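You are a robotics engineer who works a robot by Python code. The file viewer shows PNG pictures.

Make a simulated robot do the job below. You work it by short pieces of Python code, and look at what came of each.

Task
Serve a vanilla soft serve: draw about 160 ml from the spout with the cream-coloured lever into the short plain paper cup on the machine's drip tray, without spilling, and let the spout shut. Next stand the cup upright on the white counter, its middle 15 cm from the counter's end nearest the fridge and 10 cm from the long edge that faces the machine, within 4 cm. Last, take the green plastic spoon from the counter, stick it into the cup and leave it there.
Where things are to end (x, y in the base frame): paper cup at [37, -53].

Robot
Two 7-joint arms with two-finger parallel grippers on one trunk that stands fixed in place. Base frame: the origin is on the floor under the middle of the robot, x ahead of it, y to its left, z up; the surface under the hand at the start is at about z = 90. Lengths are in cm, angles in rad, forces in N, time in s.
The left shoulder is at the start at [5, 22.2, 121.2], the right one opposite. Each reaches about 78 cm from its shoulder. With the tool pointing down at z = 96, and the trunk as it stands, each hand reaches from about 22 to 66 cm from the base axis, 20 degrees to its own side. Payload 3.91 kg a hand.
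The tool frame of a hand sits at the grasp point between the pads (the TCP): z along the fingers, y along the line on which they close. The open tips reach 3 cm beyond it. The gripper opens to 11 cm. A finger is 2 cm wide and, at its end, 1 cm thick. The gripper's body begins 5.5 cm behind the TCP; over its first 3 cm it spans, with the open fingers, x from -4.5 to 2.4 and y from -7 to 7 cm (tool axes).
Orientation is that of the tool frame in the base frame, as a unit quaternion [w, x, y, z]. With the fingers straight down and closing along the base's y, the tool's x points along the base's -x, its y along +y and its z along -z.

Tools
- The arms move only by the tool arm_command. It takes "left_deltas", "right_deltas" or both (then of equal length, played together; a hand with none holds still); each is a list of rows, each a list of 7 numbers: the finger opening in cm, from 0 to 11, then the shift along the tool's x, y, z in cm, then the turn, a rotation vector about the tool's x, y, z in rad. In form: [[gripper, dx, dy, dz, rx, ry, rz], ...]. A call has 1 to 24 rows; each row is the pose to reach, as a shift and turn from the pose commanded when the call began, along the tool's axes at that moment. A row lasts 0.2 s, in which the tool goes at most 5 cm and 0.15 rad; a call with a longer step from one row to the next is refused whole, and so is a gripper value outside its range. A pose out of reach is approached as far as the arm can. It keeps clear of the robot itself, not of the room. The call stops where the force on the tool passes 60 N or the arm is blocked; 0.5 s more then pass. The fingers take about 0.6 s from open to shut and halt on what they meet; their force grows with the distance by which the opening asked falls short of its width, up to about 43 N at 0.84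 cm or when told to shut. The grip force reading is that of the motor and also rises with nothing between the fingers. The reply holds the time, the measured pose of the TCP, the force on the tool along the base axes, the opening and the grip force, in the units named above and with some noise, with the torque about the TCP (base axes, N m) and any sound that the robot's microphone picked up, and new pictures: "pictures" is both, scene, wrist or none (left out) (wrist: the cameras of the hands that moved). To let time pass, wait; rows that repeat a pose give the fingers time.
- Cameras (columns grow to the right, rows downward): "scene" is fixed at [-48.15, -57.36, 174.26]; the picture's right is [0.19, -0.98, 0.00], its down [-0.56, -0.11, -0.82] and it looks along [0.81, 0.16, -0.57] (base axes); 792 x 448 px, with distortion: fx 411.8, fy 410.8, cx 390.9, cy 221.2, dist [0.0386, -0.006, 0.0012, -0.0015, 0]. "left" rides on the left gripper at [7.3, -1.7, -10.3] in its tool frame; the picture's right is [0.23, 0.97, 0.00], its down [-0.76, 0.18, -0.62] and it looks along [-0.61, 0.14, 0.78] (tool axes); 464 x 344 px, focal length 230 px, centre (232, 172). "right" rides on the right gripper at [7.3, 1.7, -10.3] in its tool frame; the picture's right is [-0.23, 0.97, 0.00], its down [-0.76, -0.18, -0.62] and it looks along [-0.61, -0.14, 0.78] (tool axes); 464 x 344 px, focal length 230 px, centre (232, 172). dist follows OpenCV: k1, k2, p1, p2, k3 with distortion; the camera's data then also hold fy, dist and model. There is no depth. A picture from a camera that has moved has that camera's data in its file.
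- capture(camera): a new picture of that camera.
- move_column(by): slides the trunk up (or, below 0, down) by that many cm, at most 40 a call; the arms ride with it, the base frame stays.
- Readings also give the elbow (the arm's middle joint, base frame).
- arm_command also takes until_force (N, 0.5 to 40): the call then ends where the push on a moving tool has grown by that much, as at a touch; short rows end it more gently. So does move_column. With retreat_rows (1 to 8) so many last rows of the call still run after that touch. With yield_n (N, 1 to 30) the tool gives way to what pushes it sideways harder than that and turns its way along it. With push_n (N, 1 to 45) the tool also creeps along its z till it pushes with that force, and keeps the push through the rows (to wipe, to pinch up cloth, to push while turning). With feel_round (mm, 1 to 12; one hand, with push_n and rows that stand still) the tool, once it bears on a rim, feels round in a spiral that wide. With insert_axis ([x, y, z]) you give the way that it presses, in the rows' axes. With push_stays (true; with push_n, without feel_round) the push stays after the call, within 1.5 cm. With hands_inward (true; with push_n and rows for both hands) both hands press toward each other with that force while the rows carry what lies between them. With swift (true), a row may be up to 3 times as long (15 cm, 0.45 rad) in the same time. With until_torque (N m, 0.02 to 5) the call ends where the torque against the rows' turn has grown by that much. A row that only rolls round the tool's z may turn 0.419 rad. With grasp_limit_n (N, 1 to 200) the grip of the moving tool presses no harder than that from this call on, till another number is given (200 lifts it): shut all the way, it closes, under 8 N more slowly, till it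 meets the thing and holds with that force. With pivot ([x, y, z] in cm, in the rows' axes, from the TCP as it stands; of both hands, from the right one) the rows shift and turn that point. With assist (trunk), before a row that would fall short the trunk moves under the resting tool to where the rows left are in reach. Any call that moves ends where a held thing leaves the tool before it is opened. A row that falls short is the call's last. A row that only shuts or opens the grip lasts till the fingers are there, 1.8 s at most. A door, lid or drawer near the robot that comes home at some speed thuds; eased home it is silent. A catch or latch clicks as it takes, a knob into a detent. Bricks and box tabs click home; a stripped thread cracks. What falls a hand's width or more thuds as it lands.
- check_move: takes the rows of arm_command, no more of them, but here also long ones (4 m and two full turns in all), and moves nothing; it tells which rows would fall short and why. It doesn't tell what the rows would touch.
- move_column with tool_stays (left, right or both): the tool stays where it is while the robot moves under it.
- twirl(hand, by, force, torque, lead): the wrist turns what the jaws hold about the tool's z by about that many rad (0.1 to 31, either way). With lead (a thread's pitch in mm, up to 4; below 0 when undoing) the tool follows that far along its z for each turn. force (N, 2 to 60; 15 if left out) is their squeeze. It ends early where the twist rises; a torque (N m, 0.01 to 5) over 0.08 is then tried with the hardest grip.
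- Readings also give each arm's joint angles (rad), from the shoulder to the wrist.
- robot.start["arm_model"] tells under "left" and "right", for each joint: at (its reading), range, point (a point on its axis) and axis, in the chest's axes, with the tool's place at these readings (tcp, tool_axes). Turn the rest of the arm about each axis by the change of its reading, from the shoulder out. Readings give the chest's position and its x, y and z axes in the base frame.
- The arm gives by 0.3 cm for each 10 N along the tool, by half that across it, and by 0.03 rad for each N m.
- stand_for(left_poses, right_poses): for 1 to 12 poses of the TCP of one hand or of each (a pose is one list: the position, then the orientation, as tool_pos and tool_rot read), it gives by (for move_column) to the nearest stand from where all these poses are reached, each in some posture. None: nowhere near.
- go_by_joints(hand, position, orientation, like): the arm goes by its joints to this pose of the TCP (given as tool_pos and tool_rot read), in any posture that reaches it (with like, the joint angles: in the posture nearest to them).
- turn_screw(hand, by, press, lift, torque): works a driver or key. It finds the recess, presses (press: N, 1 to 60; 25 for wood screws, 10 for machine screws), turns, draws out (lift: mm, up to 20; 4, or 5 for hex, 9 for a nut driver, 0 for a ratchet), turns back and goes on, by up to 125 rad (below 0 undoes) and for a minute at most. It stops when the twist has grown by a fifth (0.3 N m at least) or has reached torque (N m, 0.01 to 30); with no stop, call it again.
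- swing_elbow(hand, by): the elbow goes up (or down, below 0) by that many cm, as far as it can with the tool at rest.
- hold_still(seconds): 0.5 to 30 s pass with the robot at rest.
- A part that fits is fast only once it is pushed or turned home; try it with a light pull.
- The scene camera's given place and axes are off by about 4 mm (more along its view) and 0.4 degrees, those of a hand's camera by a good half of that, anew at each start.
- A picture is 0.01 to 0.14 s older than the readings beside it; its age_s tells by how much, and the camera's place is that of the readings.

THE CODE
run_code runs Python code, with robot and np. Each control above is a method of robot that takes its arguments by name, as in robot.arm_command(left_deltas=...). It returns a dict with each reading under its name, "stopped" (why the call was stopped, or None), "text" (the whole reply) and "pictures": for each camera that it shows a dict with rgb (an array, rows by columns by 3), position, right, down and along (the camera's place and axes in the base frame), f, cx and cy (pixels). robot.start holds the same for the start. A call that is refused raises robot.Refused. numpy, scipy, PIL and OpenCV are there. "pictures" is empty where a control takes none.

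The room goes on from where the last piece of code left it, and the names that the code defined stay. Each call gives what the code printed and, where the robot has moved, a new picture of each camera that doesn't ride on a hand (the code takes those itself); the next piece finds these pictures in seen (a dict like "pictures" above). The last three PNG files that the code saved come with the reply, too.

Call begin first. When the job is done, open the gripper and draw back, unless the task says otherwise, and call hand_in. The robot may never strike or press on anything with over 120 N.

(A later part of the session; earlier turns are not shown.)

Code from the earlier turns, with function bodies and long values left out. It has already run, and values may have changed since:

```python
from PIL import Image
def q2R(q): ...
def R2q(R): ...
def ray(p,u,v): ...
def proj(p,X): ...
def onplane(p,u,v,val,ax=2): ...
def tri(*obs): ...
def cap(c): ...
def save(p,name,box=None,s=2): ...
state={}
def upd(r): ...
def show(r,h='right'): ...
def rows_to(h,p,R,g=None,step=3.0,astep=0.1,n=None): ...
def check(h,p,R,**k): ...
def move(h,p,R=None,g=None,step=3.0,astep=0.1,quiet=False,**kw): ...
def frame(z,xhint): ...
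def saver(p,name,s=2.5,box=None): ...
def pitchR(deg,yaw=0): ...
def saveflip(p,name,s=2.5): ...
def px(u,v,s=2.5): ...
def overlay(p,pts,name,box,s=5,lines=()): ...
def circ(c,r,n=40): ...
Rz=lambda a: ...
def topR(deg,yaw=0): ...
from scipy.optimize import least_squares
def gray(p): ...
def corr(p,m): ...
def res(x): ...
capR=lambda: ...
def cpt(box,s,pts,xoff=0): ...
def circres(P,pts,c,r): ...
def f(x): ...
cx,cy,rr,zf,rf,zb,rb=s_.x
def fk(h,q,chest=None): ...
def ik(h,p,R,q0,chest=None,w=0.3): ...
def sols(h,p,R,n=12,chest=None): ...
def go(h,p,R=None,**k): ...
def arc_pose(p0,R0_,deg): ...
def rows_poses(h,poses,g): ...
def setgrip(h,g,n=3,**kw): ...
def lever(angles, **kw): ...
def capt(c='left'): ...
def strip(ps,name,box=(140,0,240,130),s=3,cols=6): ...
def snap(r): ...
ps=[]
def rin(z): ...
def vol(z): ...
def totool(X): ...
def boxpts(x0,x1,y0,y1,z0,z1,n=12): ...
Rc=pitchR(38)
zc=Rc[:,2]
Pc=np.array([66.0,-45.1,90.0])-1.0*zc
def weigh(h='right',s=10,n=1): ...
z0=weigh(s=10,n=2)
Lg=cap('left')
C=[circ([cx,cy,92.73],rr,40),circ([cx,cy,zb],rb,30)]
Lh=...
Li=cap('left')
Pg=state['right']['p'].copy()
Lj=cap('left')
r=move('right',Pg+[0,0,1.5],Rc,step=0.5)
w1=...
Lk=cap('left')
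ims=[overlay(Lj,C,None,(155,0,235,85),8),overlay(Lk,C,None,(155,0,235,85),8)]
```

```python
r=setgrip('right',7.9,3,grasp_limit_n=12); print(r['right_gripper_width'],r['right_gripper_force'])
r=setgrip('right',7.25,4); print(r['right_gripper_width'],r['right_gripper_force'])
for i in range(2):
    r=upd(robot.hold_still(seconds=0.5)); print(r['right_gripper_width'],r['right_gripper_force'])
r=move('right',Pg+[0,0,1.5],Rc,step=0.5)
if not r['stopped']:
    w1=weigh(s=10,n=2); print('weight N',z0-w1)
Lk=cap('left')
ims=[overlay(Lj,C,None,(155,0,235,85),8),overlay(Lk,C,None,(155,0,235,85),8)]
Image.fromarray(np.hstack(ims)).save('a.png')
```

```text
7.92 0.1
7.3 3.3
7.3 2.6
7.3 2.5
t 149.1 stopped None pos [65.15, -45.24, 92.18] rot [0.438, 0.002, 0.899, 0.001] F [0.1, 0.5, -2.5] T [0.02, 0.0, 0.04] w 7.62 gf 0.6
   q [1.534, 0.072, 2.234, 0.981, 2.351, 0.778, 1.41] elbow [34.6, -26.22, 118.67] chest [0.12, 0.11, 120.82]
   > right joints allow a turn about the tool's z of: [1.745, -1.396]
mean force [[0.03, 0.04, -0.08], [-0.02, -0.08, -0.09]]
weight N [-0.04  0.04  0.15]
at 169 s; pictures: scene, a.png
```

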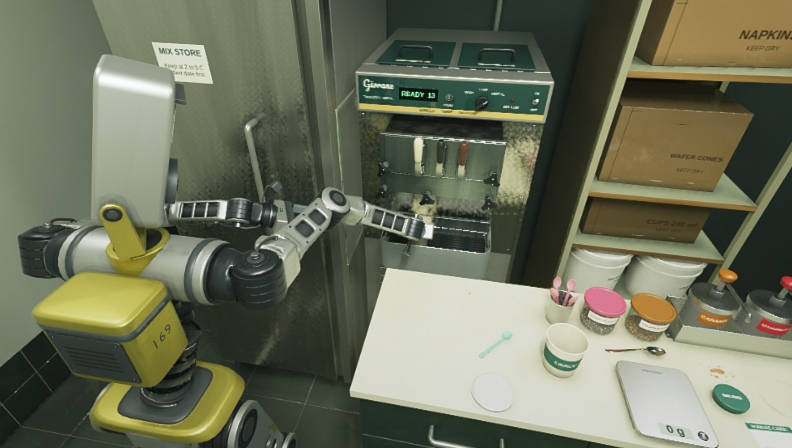

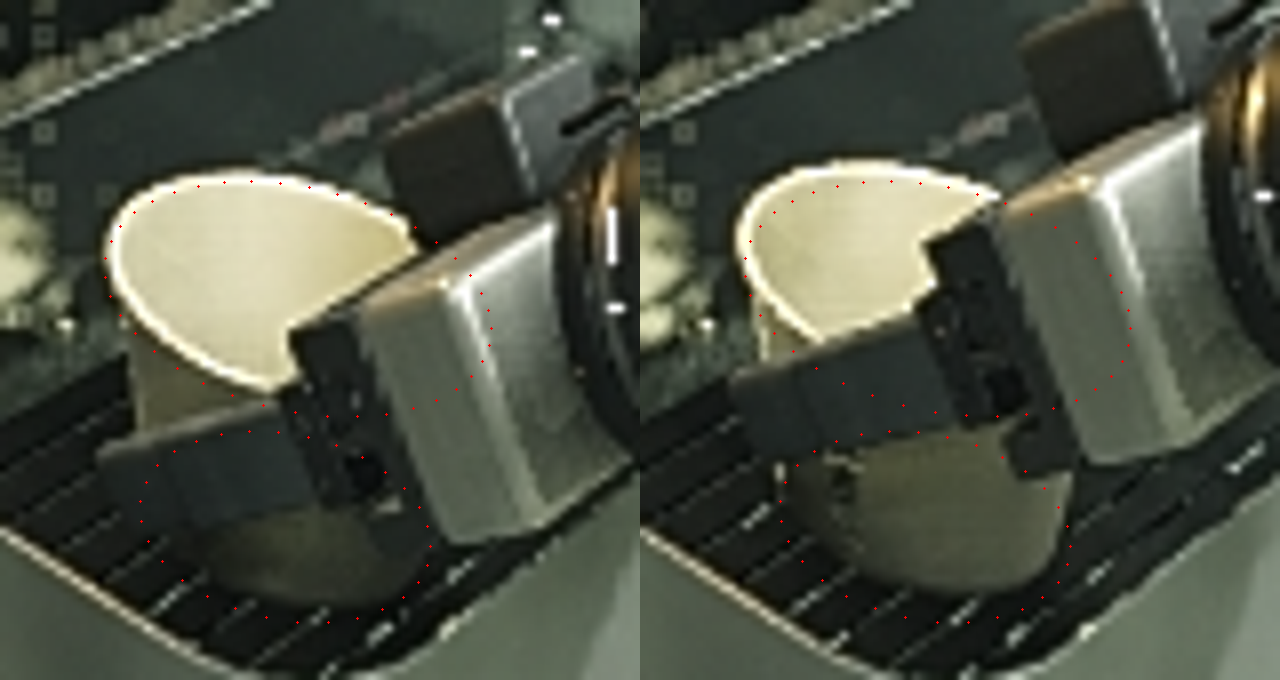

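```python
print(state['right']['w'],state['last']['right_gripper_force'])
r=move('right',state['right']['p']+[0,0,-0.5],Rc,g=7.0,step=0.25,grasp_limit_n=2.5)
r=setgrip('right',10.5,4)
r=move('right',Pg,Rc,step=0.5,quiet=True)
Ll=cap('left')
z0=weigh(s=10,n=2)
r=setgrip('right',0,8,grasp_limit_n=4.5); show(r)
Lm=cap('left')
r=move('right',Pg+[0,0,1.8],Rc,step=0.45)
Ln=cap('left')
if not r['stopped']:
    w1=weigh(s=10,n=2); print('weight N',z0-w1)
ims=[overlay(Ll,C,None,(155,0,235,85),7),overlay(Lm,C,None,(155,0,235,85),7),overlay(Ln,C,None,(155,0,235,85),7)]
Image.fromarray(np.hstack(ims)).save('a.png')
```

```text
7.36 4.0
t 169.8 stopped None pos [65.13, -45.22, 91.94] rot [0.44, -0.002, 0.898, -0.001] F [-1.0, -0.2, 3.5] T [-0.01, -0.03, 0.04] w 7.39 gf 5.7
   q [1.524, 0.079, 2.236, 0.97, 2.367, 0.78, 1.393] elbow [34.53, -26.02, 118.33] chest [0.06, 0.15, 120.83]
   > right joints allow a turn about the tool's z of: [1.745, -1.396]
mean force [[-0.01, -0.05, -0.02], [0.03, -0.04, -0.04]]
t 196.6 stopped None pos [65.11, -45.31, 90.42] rot [0.439, 0.0, 0.898, 0.0] F [-0.7, -0.2, 0.8] T [0.03, 0.02, 0.02] w 7.19 gf 3.5
   q [1.492, 0.087, 2.246, 0.946, 2.389, 0.766, 1.377] elbow [34.04, -26.41, 117.03] chest [0.11, 0.12, 120.82]
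   > right joints allow a turn about the tool's z of: [1.745, -1.222]
t 198.0 stopped None pos [65.0, -45.1, 92.42] rot [0.439, 0.0, 0.898, -0.001] F [-0.4, 1.4, -0.4] T [-0.03, 0.03, 0.02] w 7.19 gf 2.5
   q [1.541, 0.066, 2.232, 1.0, 2.361, 0.785, 1.395] elbow [34.5, -26.04, 118.64] chest [0.12, 0.12, 120.82]
   > right joints allow a turn about the tool's z of: [1.745, -1.396]
mean force [[-0.01, -0.07, -0.87], [-0.06, -0.01, -0.85]]
weight N [ 0.04 -0.    0.83]
at 218 s; pictures: scene, a.png
```

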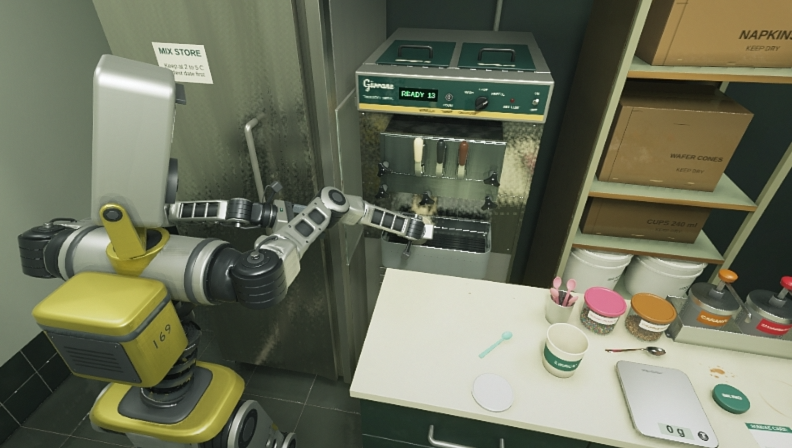

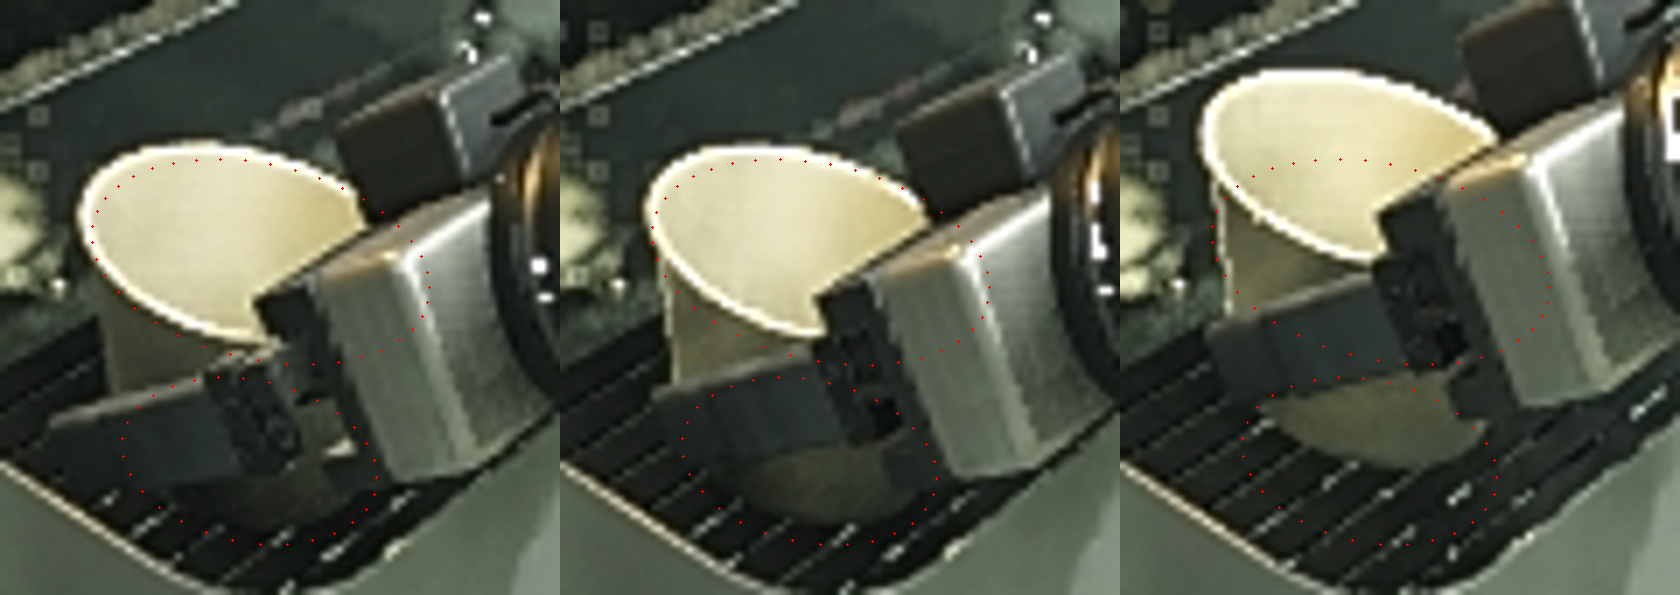

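```python
r=move('right',Pg+[-0.2,-0.05,-0.15],Rc,step=0.4); print(r['right_wrist_force'])
weigh(s=2)
r=setgrip('right',8.6,3); r=setgrip('right',11,3)
r=go('right',Pc-5*zc,Rc,step=1.0,quiet=True)
r=go('right',Pc-13*zc,Rc,step=2.0,quiet=True)
Lo=cap('left')
r=go('right',[48,-47,108],pitchR(50),quiet=True)
Ro=capR()
r=go('right',[50,-46,110],pitchR(70))
Rp_=capR()
C=[circ([cx,cy,92.73],rr,40)]
ims=[overlay(Lo,C,None,(155,0,235,85),7)]
saver(Ro,'a.png',2); saver(Rp_,'b.png',2); Image.fromarray(np.hstack(ims)).save('c.png')
```

```text
t 219.3 stopped None pos [65.11, -45.36, 90.37] rot [0.439, -0.001, 0.898, -0.001] F [-0.4, -0.2, -0.1] T [-0.02, 0.0, 0.0] w 7.19 gf 2.8
   q [1.492, 0.087, 2.244, 0.948, 2.391, 0.77, 1.374] elbow [34.26, -26.4, 117.36] chest [0.11, 0.12, 120.82]
   > right joints allow a turn about the tool's z of: [1.745, -1.222]
[-0.4, -0.2, -0.1]
mean force [[0.22, -0.16, 0.43]]
t 228.8 stopped None pos [50.02, -45.96, 109.96] rot [0.175, 0.002, 0.985, 0.001] F [0.0, -0.7, -0.2] T [0.01, 0.0, 0.0] w 11.0 gf 0.0
   q [1.951, -0.157, 1.833, 1.487, 1.52, 1.318, 1.824] elbow [32.9, -19.82, 131.39] chest [0.11, 0.12, 120.82]
   > right joints allow a turn about the tool's z of: [1.047, -4.887]
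at 229 s; pictures: scene, a.png, b.png, c.png
```

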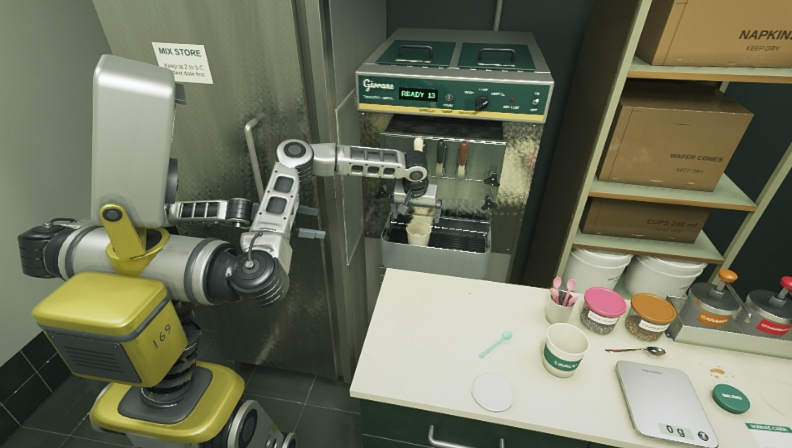

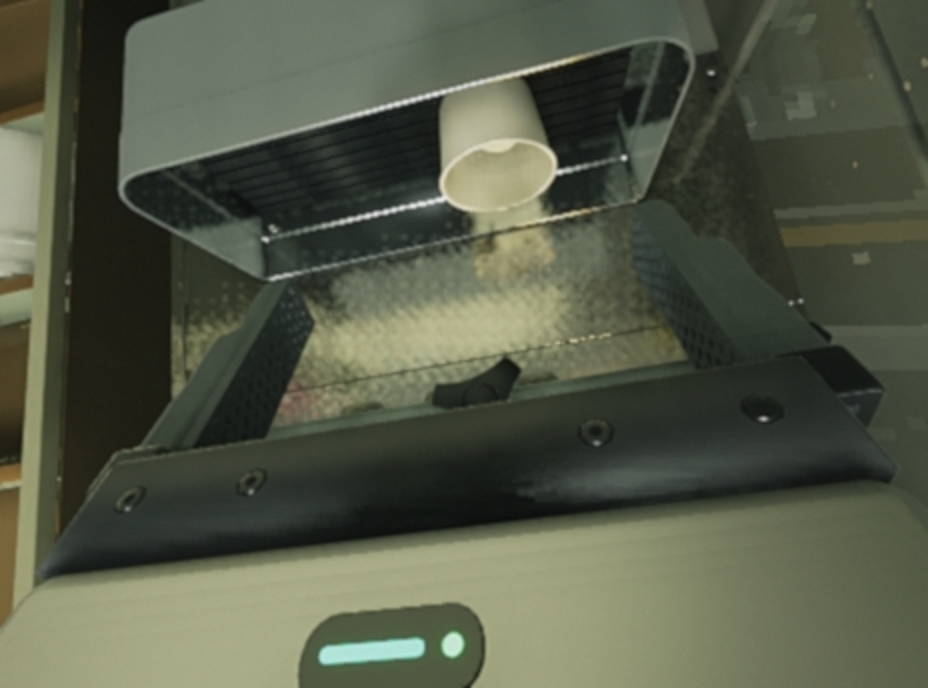

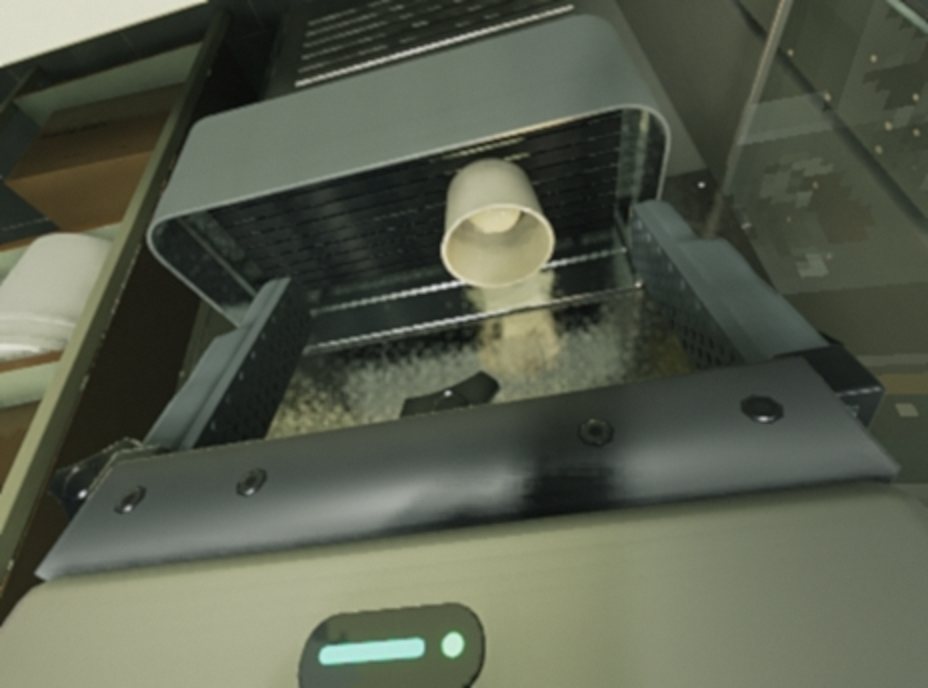

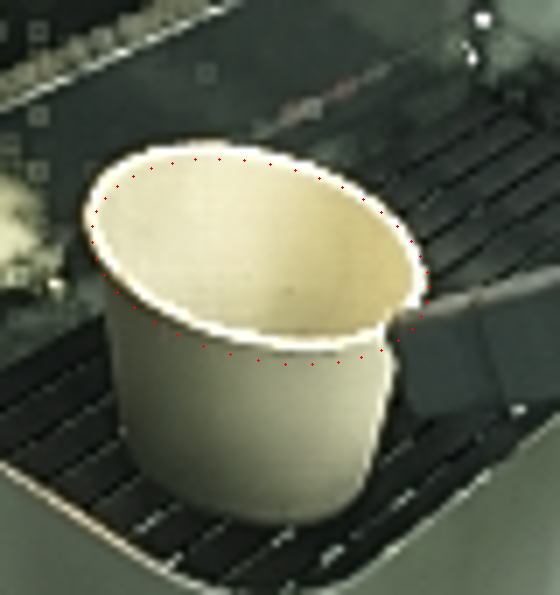

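```python
r=go('right',[43,-51,112],pitchR(35),quiet=True)
rows=[[11,0,0,0,0,0,-np.pi*(i+1)/10] for i in range(10)]
t=robot.check_move(right_deltas=rows)['text']; assert 'every row' in t,t
r=upd(robot.arm_command(right_deltas=rows))
def campose(cam,R): return np.array(cam,float)-R@np.array([7.3,1.7,-10.3])
Rt_=topR(45)
r=go('right',campose([46,-43,113],Rt_),Rt_); D1=capR()
r=go('right',campose([53,-41.5,113.5],Rt_),Rt_,step=1.5); D2=capR()
saver(D1,'a.png',2); saver(D2,'b.png',2.5)
```

```text
t 234.7 stopped None pos [48.02, -41.16, 100.29] rot [0.0, 0.924, 0.001, 0.383] F [-0.4, -0.1, 0.5] T [0.0, -0.01, 0.02] w 11.0 gf 0.1
   q [1.639, -0.356, 1.888, 1.963, 2.426, 1.388, -1.808] elbow [33.36, -13.71, 122.34] chest [-0.01, -0.0, 120.85]
   > right joints allow a turn about the tool's z of: [5.411, -0.524]
t 236.1 stopped None pos [55.14, -39.97, 101.19] rot [-0.001, 0.924, 0.0, 0.382] F [0.6, -0.5, 0.3] T [0.03, 0.0, -0.02] w 11.0 gf 0.0
   q [1.787, -0.311, 2.044, 1.719, 2.285, 1.107, -1.723] elbow [33.35, -14.89, 126.48] chest [0.02, -0.04, 120.92]
   > right joints allow a turn about the tool's z of: [5.061, -1.396]
at 236 s; pictures: scene, a.png, b.png
```

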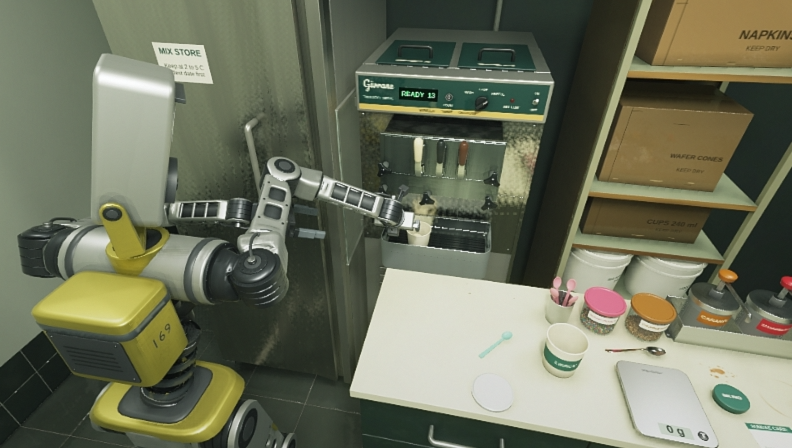

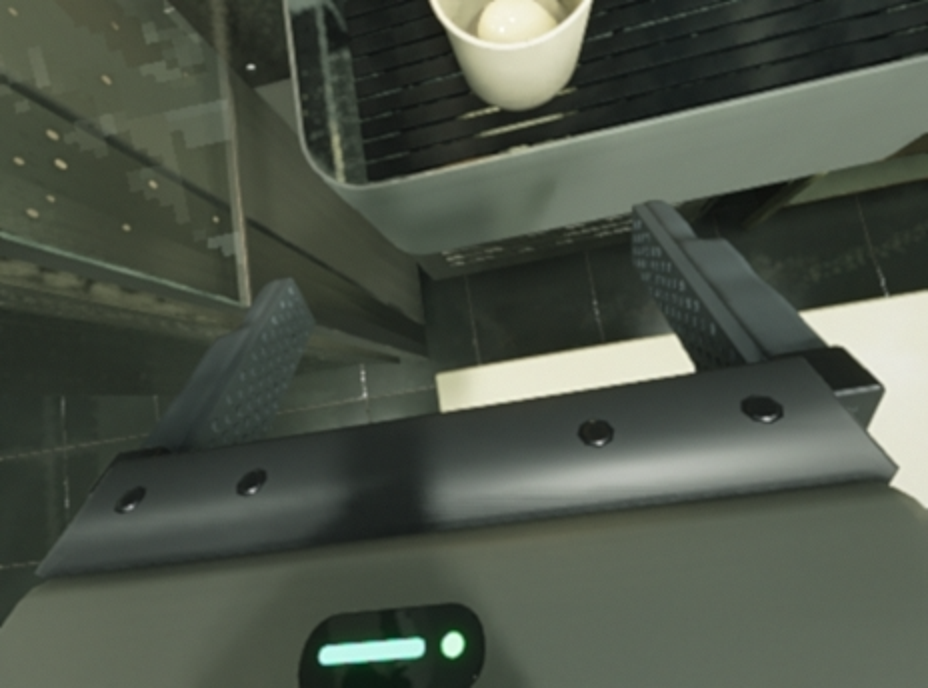

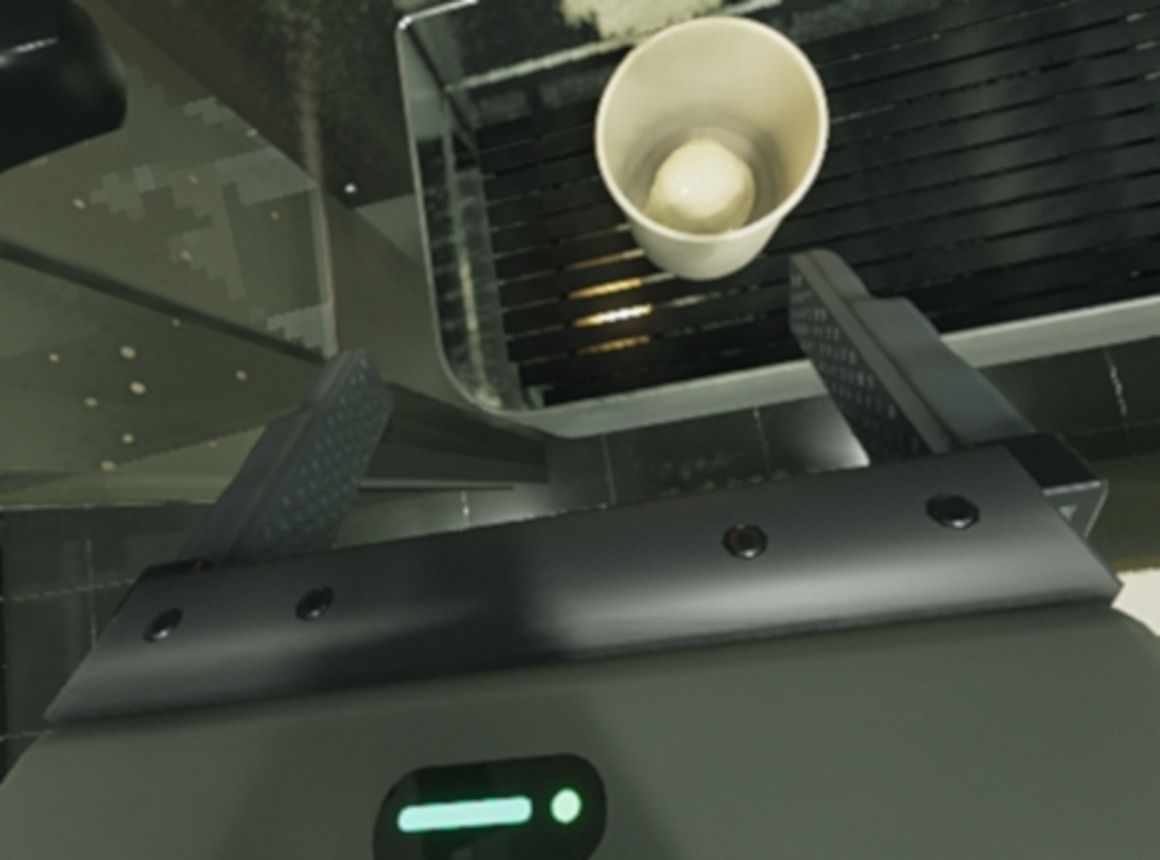

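```python
print(state['last']['left_wrist_force'],state['last']['left_tool_pos'])
r=go('right',campose([50,-47,113.5],topR(38)),topR(38),step=1.5,quiet=True); D3=capR()
r=go('right',campose([52,-55,113.5],topR(42)),topR(42),step=1.5,quiet=True); D4=capR()
r=go('right',campose([44,-49,109],topR(22)),topR(22),step=1.5); D5=capR()
def cupbox(P,c=(66,-45.2,91),h=52):
    u,v=proj(P,c)[0]; return (int(u-h),int(v-h),int(u+h),int(v+h))
DS={'D2':D2,'D3':D3,'D4':D4,'D5':D5}
BX={k:cupbox(P) for k,P in DS.items()}; print(BX)
C=[circ([cx,cy,92.73],rr,40),circ([cx,cy,zf],rf,30)]
ims=[overlay(P,C,None,BX[k],7) for k,P in DS.items()]
Image.fromarray(np.vstack([np.hstack(ims[:2]),np.hstack(ims[2:])])).save('a.png')
```

```text
[1.2, -0.2, 0.0] [42.55, -16.96, 107.82]
t 240.6 stopped None pos [50.75, -47.42, 98.31] rot [0.001, 0.83, -0.002, 0.557] F [0.1, 0.3, -0.7] T [-0.01, 0.01, 0.0] w 11.0 gf 0.0
   q [1.693, 0.016, 2.203, 1.751, 2.724, 1.45, -2.218] elbow [34.56, -24.56, 122.88] chest [-0.06, -0.02, 120.46]
   > right joints allow a turn about the tool's z of: [5.585, -0.873]
{'D2': (227, 12, 331, 116), 'D3': (178, 30, 282, 134), 'D4': (109, 45, 213, 149), 'D5': (160, 35, 264, 139)}
at 241 s; pictures: scene, a.png
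```

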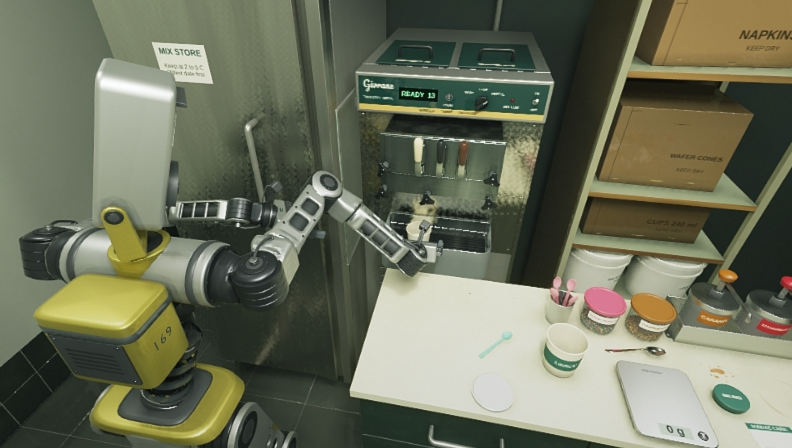

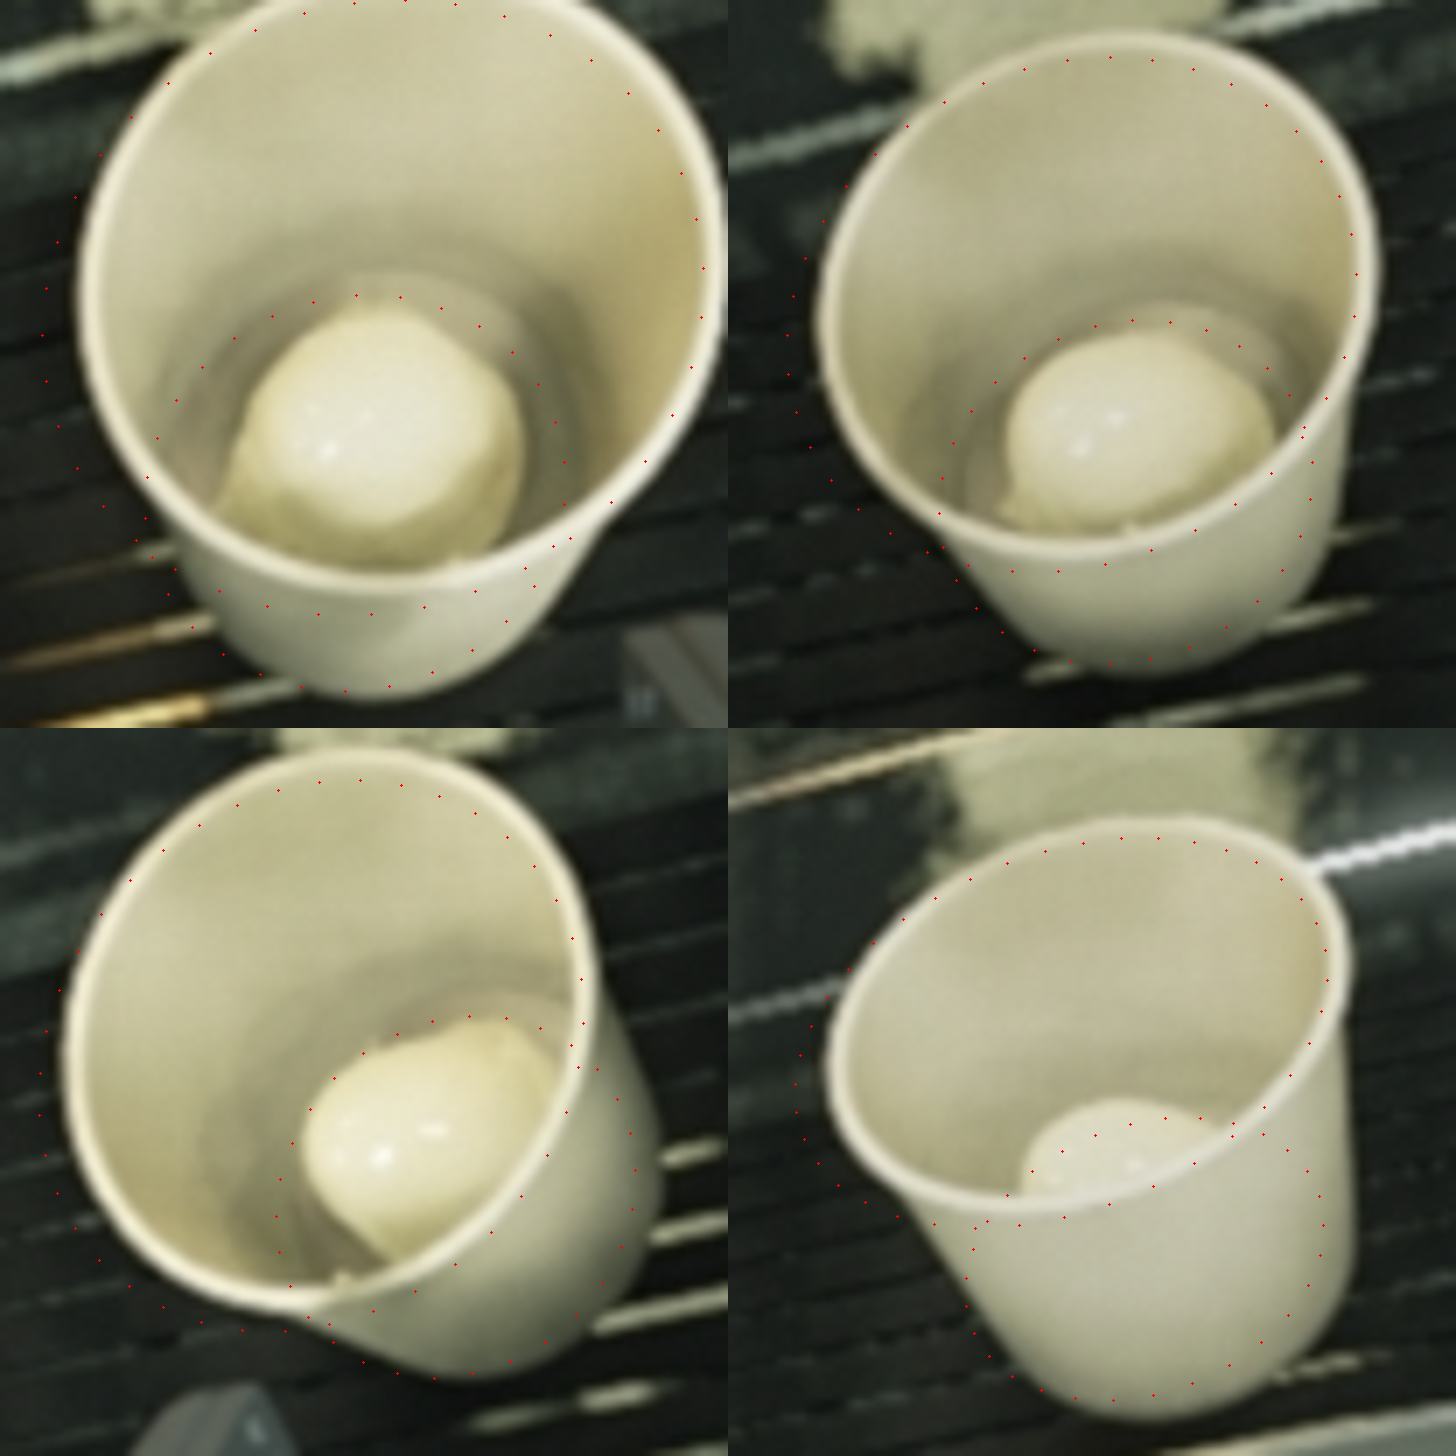

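```python
off={'D2':(0,0),'D3':(728,0),'D4':(0,728),'D5':(728,728)}
def cv(k,pts): return [((u-off[k][0]+.5)/7-.5+BX[k][0],(v-off[k][1]+.5)/7-.5+BX[k][1]) for u,v in pts]
rimp={'D2':[(88,290),(115,160),(200,45),(600,15),(690,120),(718,260),(680,410),(590,515),(480,572),(380,585),(250,555),(140,465)],
'D3':[(825,320),(870,175),(980,75),(1130,38),(1270,80),(1355,185),(1368,300),(1320,415),(1220,508),(1080,550),(940,520),(850,425)],
'D4':[(70,1060),(105,910),(210,795),(350,753),(490,795),(575,900),(590,1020),(545,1145),(440,1255),(300,1303),(170,1270),(90,1175)],
'D5':[(836,1070),(880,950),(1000,860),(1150,823),(1280,850),(1343,950),(1315,1045),(1220,1135),(1100,1192),(1000,1206),(890,1170)]}
sil={'D2':[(215,505),(235,450),(255,400),(290,355),(330,320),(380,303),(420,315),(460,350),(500,385),(522,425),(524,470),(512,520),(495,545)],
'D3':[(1000,510),(1010,480),(1008,430),(1025,385),(1070,350),(1130,333),(1180,337),(1230,365),(1262,395),(1274,440)],
'D4':[(395,1260),(350,1225),(315,1190),(303,1145),(320,1095),(365,1058),(420,1040),(470,1020),(510,1020),(545,1050)],
'D5':[(1020,1190),(1030,1150),(1065,1115),(1120,1098),(1170,1105),(1215,1128)]}
cen={}
for k,P in DS.items():
    s_=least_squares(lambda x: circres(P,cv(k,rimp[k]),np.array([x[0],x[1],92.73]),x[2]),[66.3,-45.5,4.4]); cen[k]=s_.x; print(k,s_.x,np.std(s_.fun))
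ts=np.linspace(0,1,400)
def domeres(x,n):
    ax_,ay_,a,b,th,H,sx,sy=x; o=[]
    for k,P in DS.items():
        c=np.array([cen[k][0],cen[k][1],zf])
        for u,v in cv(k,sil[k]):
            o_,r_=ray(P,u,v); t0=(92-o_[2])/r_[2]; t1=(zf-o_[2])/r_[2]
            X=o_+np.outer(t0+(t1-t0)*ts,r_)-c
            dx=X[:,0]-ax_-sx*X[:,2]; dy=X[:,1]-ay_-sy*X[:,2]
            e=np.hypot((dx*np.cos(th)+dy*np.sin(th))/a,(-dx*np.sin(th)+dy*np.cos(th))/b)
            F=np.sqrt(e**2+(np.clip(X[:,2],0,None)/H)**n)
            o.append((F.min()-1)*2.5)
    return np.r_[o,sx*0.3,sy*0.3]
for n in (1,1.5,2,3):
    s_=least_squares(domeres,[0,0,2.7,2.5,0,2.2,0,0],args=(n,)); x=s_.x
    print(n,x,'rms',np.std(s_.fun).round(3),'vol',round(np.pi*x[2]*x[3]*x[5]*n/(n+1),1))
```

```text
D2 [ 66.33 -45.47   4.35] 0.09489312526951153
D3 [ 66.26 -45.42   4.33] 0.08178249525619254
D4 [ 66.41 -45.3    4.35] 0.09251480166175545
D5 [ 66.32 -45.45   4.32] 0.06844226525187574
1 [ 0.18  0.    2.61  2.47 -0.12  3.32 -0.19  0.25] rms 0.118 vol 33.5
1.5 [ 0.17 -0.03  2.51  2.44 -0.13  3.06 -0.22  0.22] rms 0.127 vol 35.3
2 [ 0.12 -0.09  2.44  2.38 -0.44  2.75 -0.18  0.27] rms 0.14 vol 33.6
3 [ 0.06 -0.21  2.38  2.25 -0.55  2.43 -0.12  0.37] rms 0.158 vol 30.8
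at 241 s; pictures: none, as the robot has not moved
```

```python
S2=cap('scene')
saver(S2,'a.png',7,(610,330,792,448))
print(onplane(S2,770,432,89.6),onplane(S2,665,395,91.5))
saver(S2,'b.png',8,(350,65,560,125))
```

```text
[  12.18 -124.5    89.6 ] [  15.22 -105.63   91.5 ]
at 241 s; pictures: a.png, b.png
```

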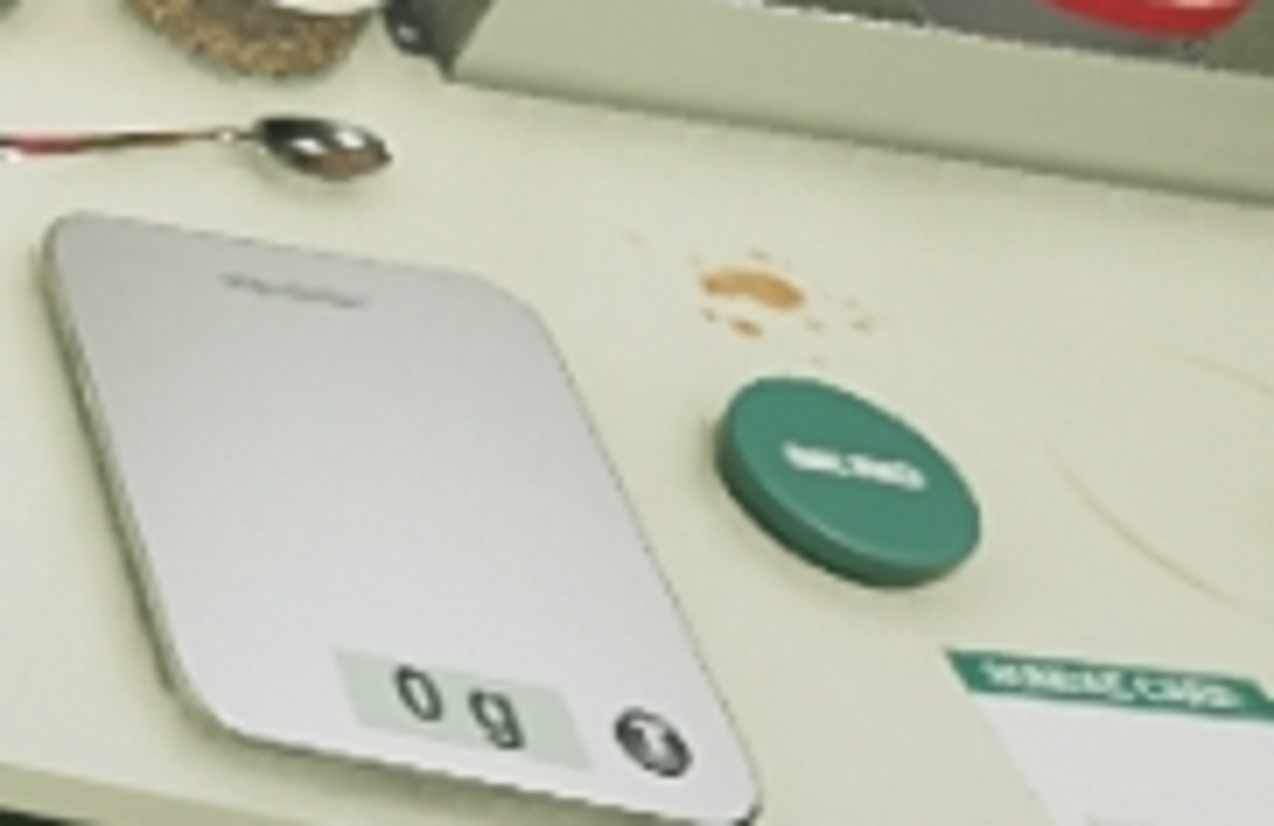

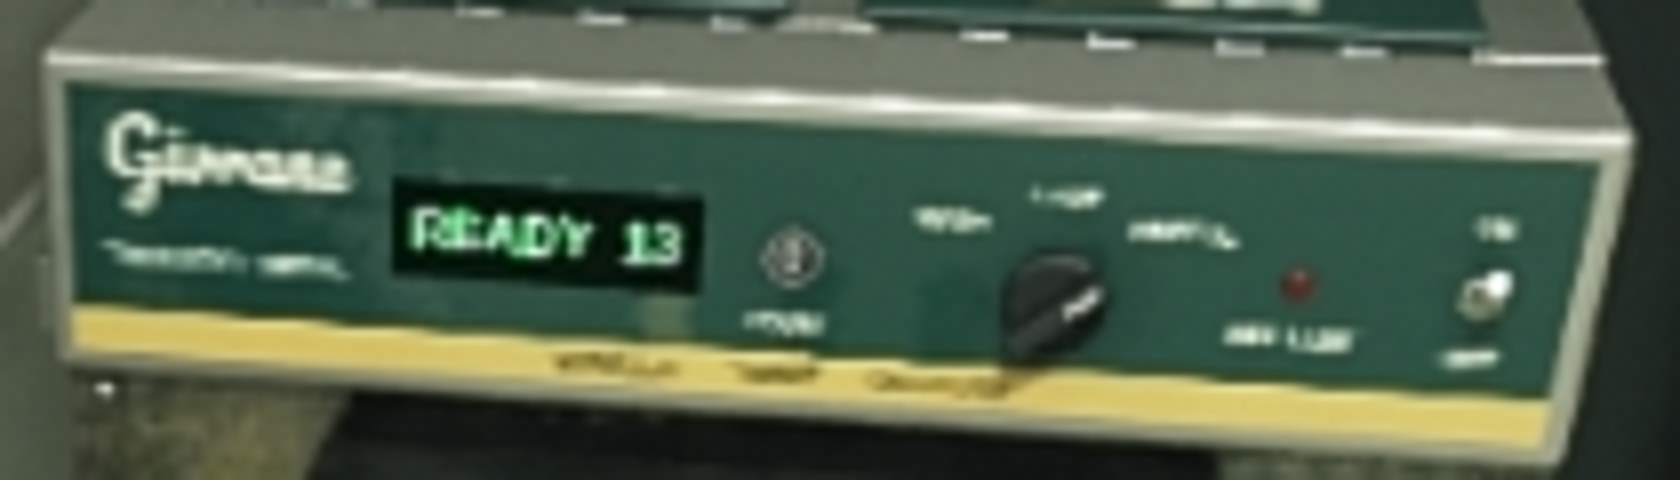

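```python
r=go('right',[44,-48,110],topR(22),quiet=True)
r=go('right',[46,-45.3,129.5],topR(20),g=4.0,quiet=True)
r=go('left',[44,-25,108],topR(24,-56),quiet=True)
r=go('left',[45.5,-27,108],topR(19,-55))
r=go('right',[50.2,-45.3,129.0],topR(20),step=1.5,quiet=True)
r=move('right',[54.15,-45.25,127.65],topR(20),step=1.0,until_force=6)
saver(capR(),'a.png',2); saver(cap('left'),'b.png',2)
```

```text
t 246.1 stopped None pos [45.53, -26.76, 108.12] rot [0.269, 0.723, -0.375, 0.514] F [-0.1, -0.9, 0.3] T [0.01, 0.01, 0.0] w 11.01 gf 0.0
   q [1.203, -0.138, -1.391, 1.463, -2.801, 0.759, 0.888] elbow [32.34, 16.12, 110.21] chest [-0.04, 0.02, 120.38]
   > left joints allow a turn about the tool's z of: [4.712, -2.618]
t 249.5 stopped None pos [54.22, -45.16, 127.71] rot [0.002, 0.82, 0.002, 0.572] F [0.7, 0.5, 0.3] T [0.03, 0.01, -0.01] w 3.98 gf 0.1
   q [2.133, -0.236, 1.731, 1.714, 2.26, 1.391, -1.604] elbow [30.01, -17.42, 135.95] chest [-0.04, -0.01, 120.39]
   > right joints allow a turn about the tool's z of: [4.887, -1.745]
at 250 s; pictures: scene, a.png, b.png
```

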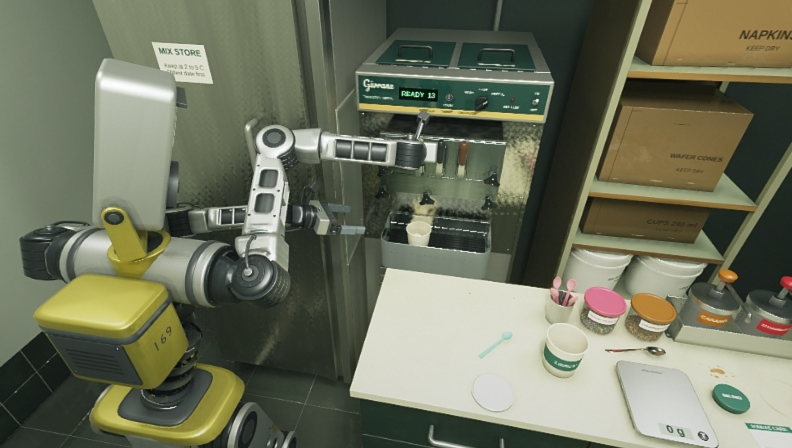

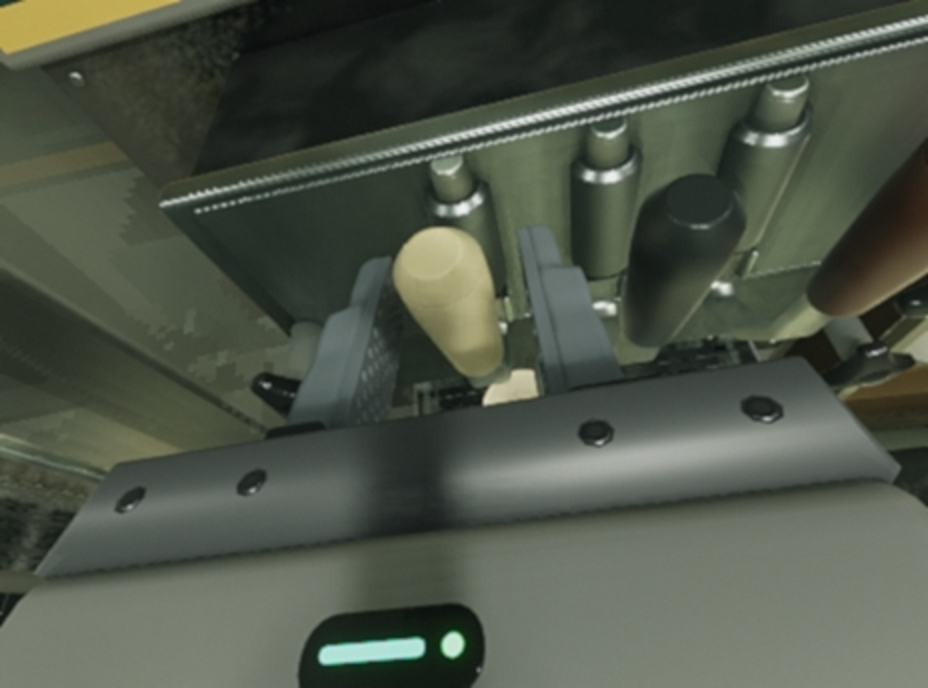

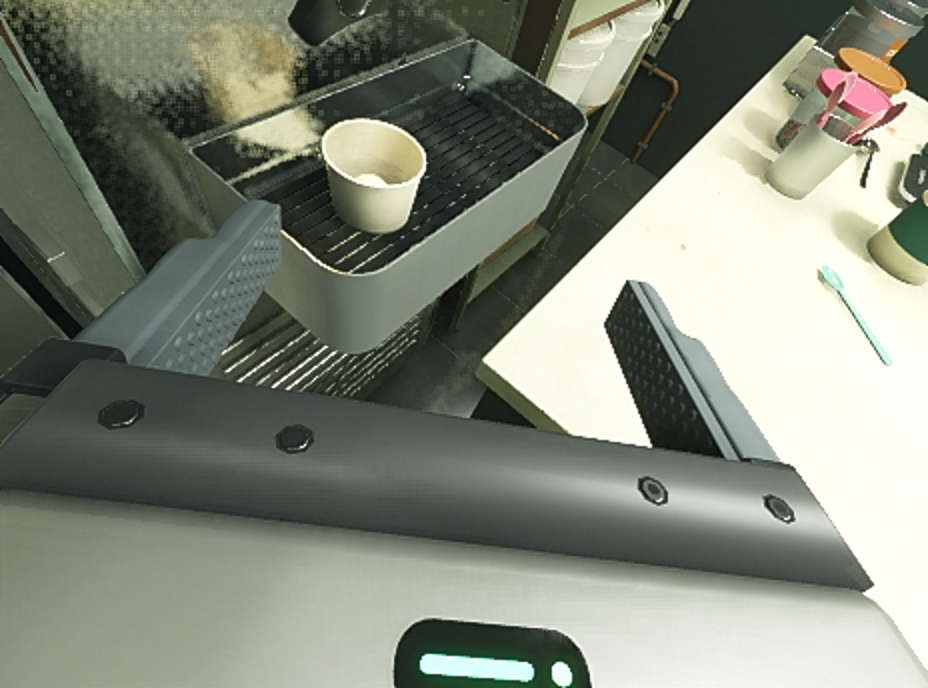

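```python
ps_old=ps
r=setgrip('right',0,5,grasp_limit_n=30); show(r)
p0,Rg=state['right']['p'].copy(),state['right']['R'].copy()
cmd={'p':p0.copy(),'R':Rg.copy(),'a':0.0}
ps=[]; snap(r)
r=lever([5,11,16]); snap(r)
r=lever([16]); snap(r)
r=lever([16]); snap(r)
r=lever([16]); snap(r)
r=lever([10,4,0]); snap(r)
r=upd(robot.hold_still(seconds=0.5)); snap(r)
r=upd(robot.hold_still(seconds=1.5)); snap(r)
strip(ps,'a.png',box=(148,0,228,125),s=5,cols=4)
```

```text
t 251.3 stopped None pos [54.22, -45.13, 127.75] rot [0.0, 0.819, 0.001, 0.573] F [0.0, -0.4, -0.1] T [0.03, 0.03, 0.01] w 2.33 gf 29.0
   q [2.135, -0.236, 1.733, 1.714, 2.26, 1.391, -1.6] elbow [30.01, -17.42, 135.95] chest [-0.04, -0.01, 120.39]
   > right joints allow a turn about the tool's z of: [4.887, -1.745]
t 252.8 cmd 16 meas 15.6 rad 12.65 F [6.1, -1.7, 0.0] T [-0.06, 0.02, -0.01] w 2.34 None
t 253.3 cmd 16 meas 15.6 rad 12.65 F [6.4, -1.3, 1.0] T [0.0, 0.05, 0.01] w 2.34 None
t 253.7 cmd 16 meas 15.6 rad 12.65 F [6.1, -1.4, 1.0] T [-0.06, 0.03, 0.02] w 2.34 None
t 254.1 cmd 16 meas 15.6 rad 12.65 F [7.2, -1.2, 1.6] T [-0.03, 0.03, 0.01] w 2.34 None
t 255.3 cmd 0 meas 0.2 rad 12.83 F [1.2, -2.2, 2.4] T [0.16, 0.01, 0.13] w 2.34 None
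at 257 s; pictures: scene, a.png
```

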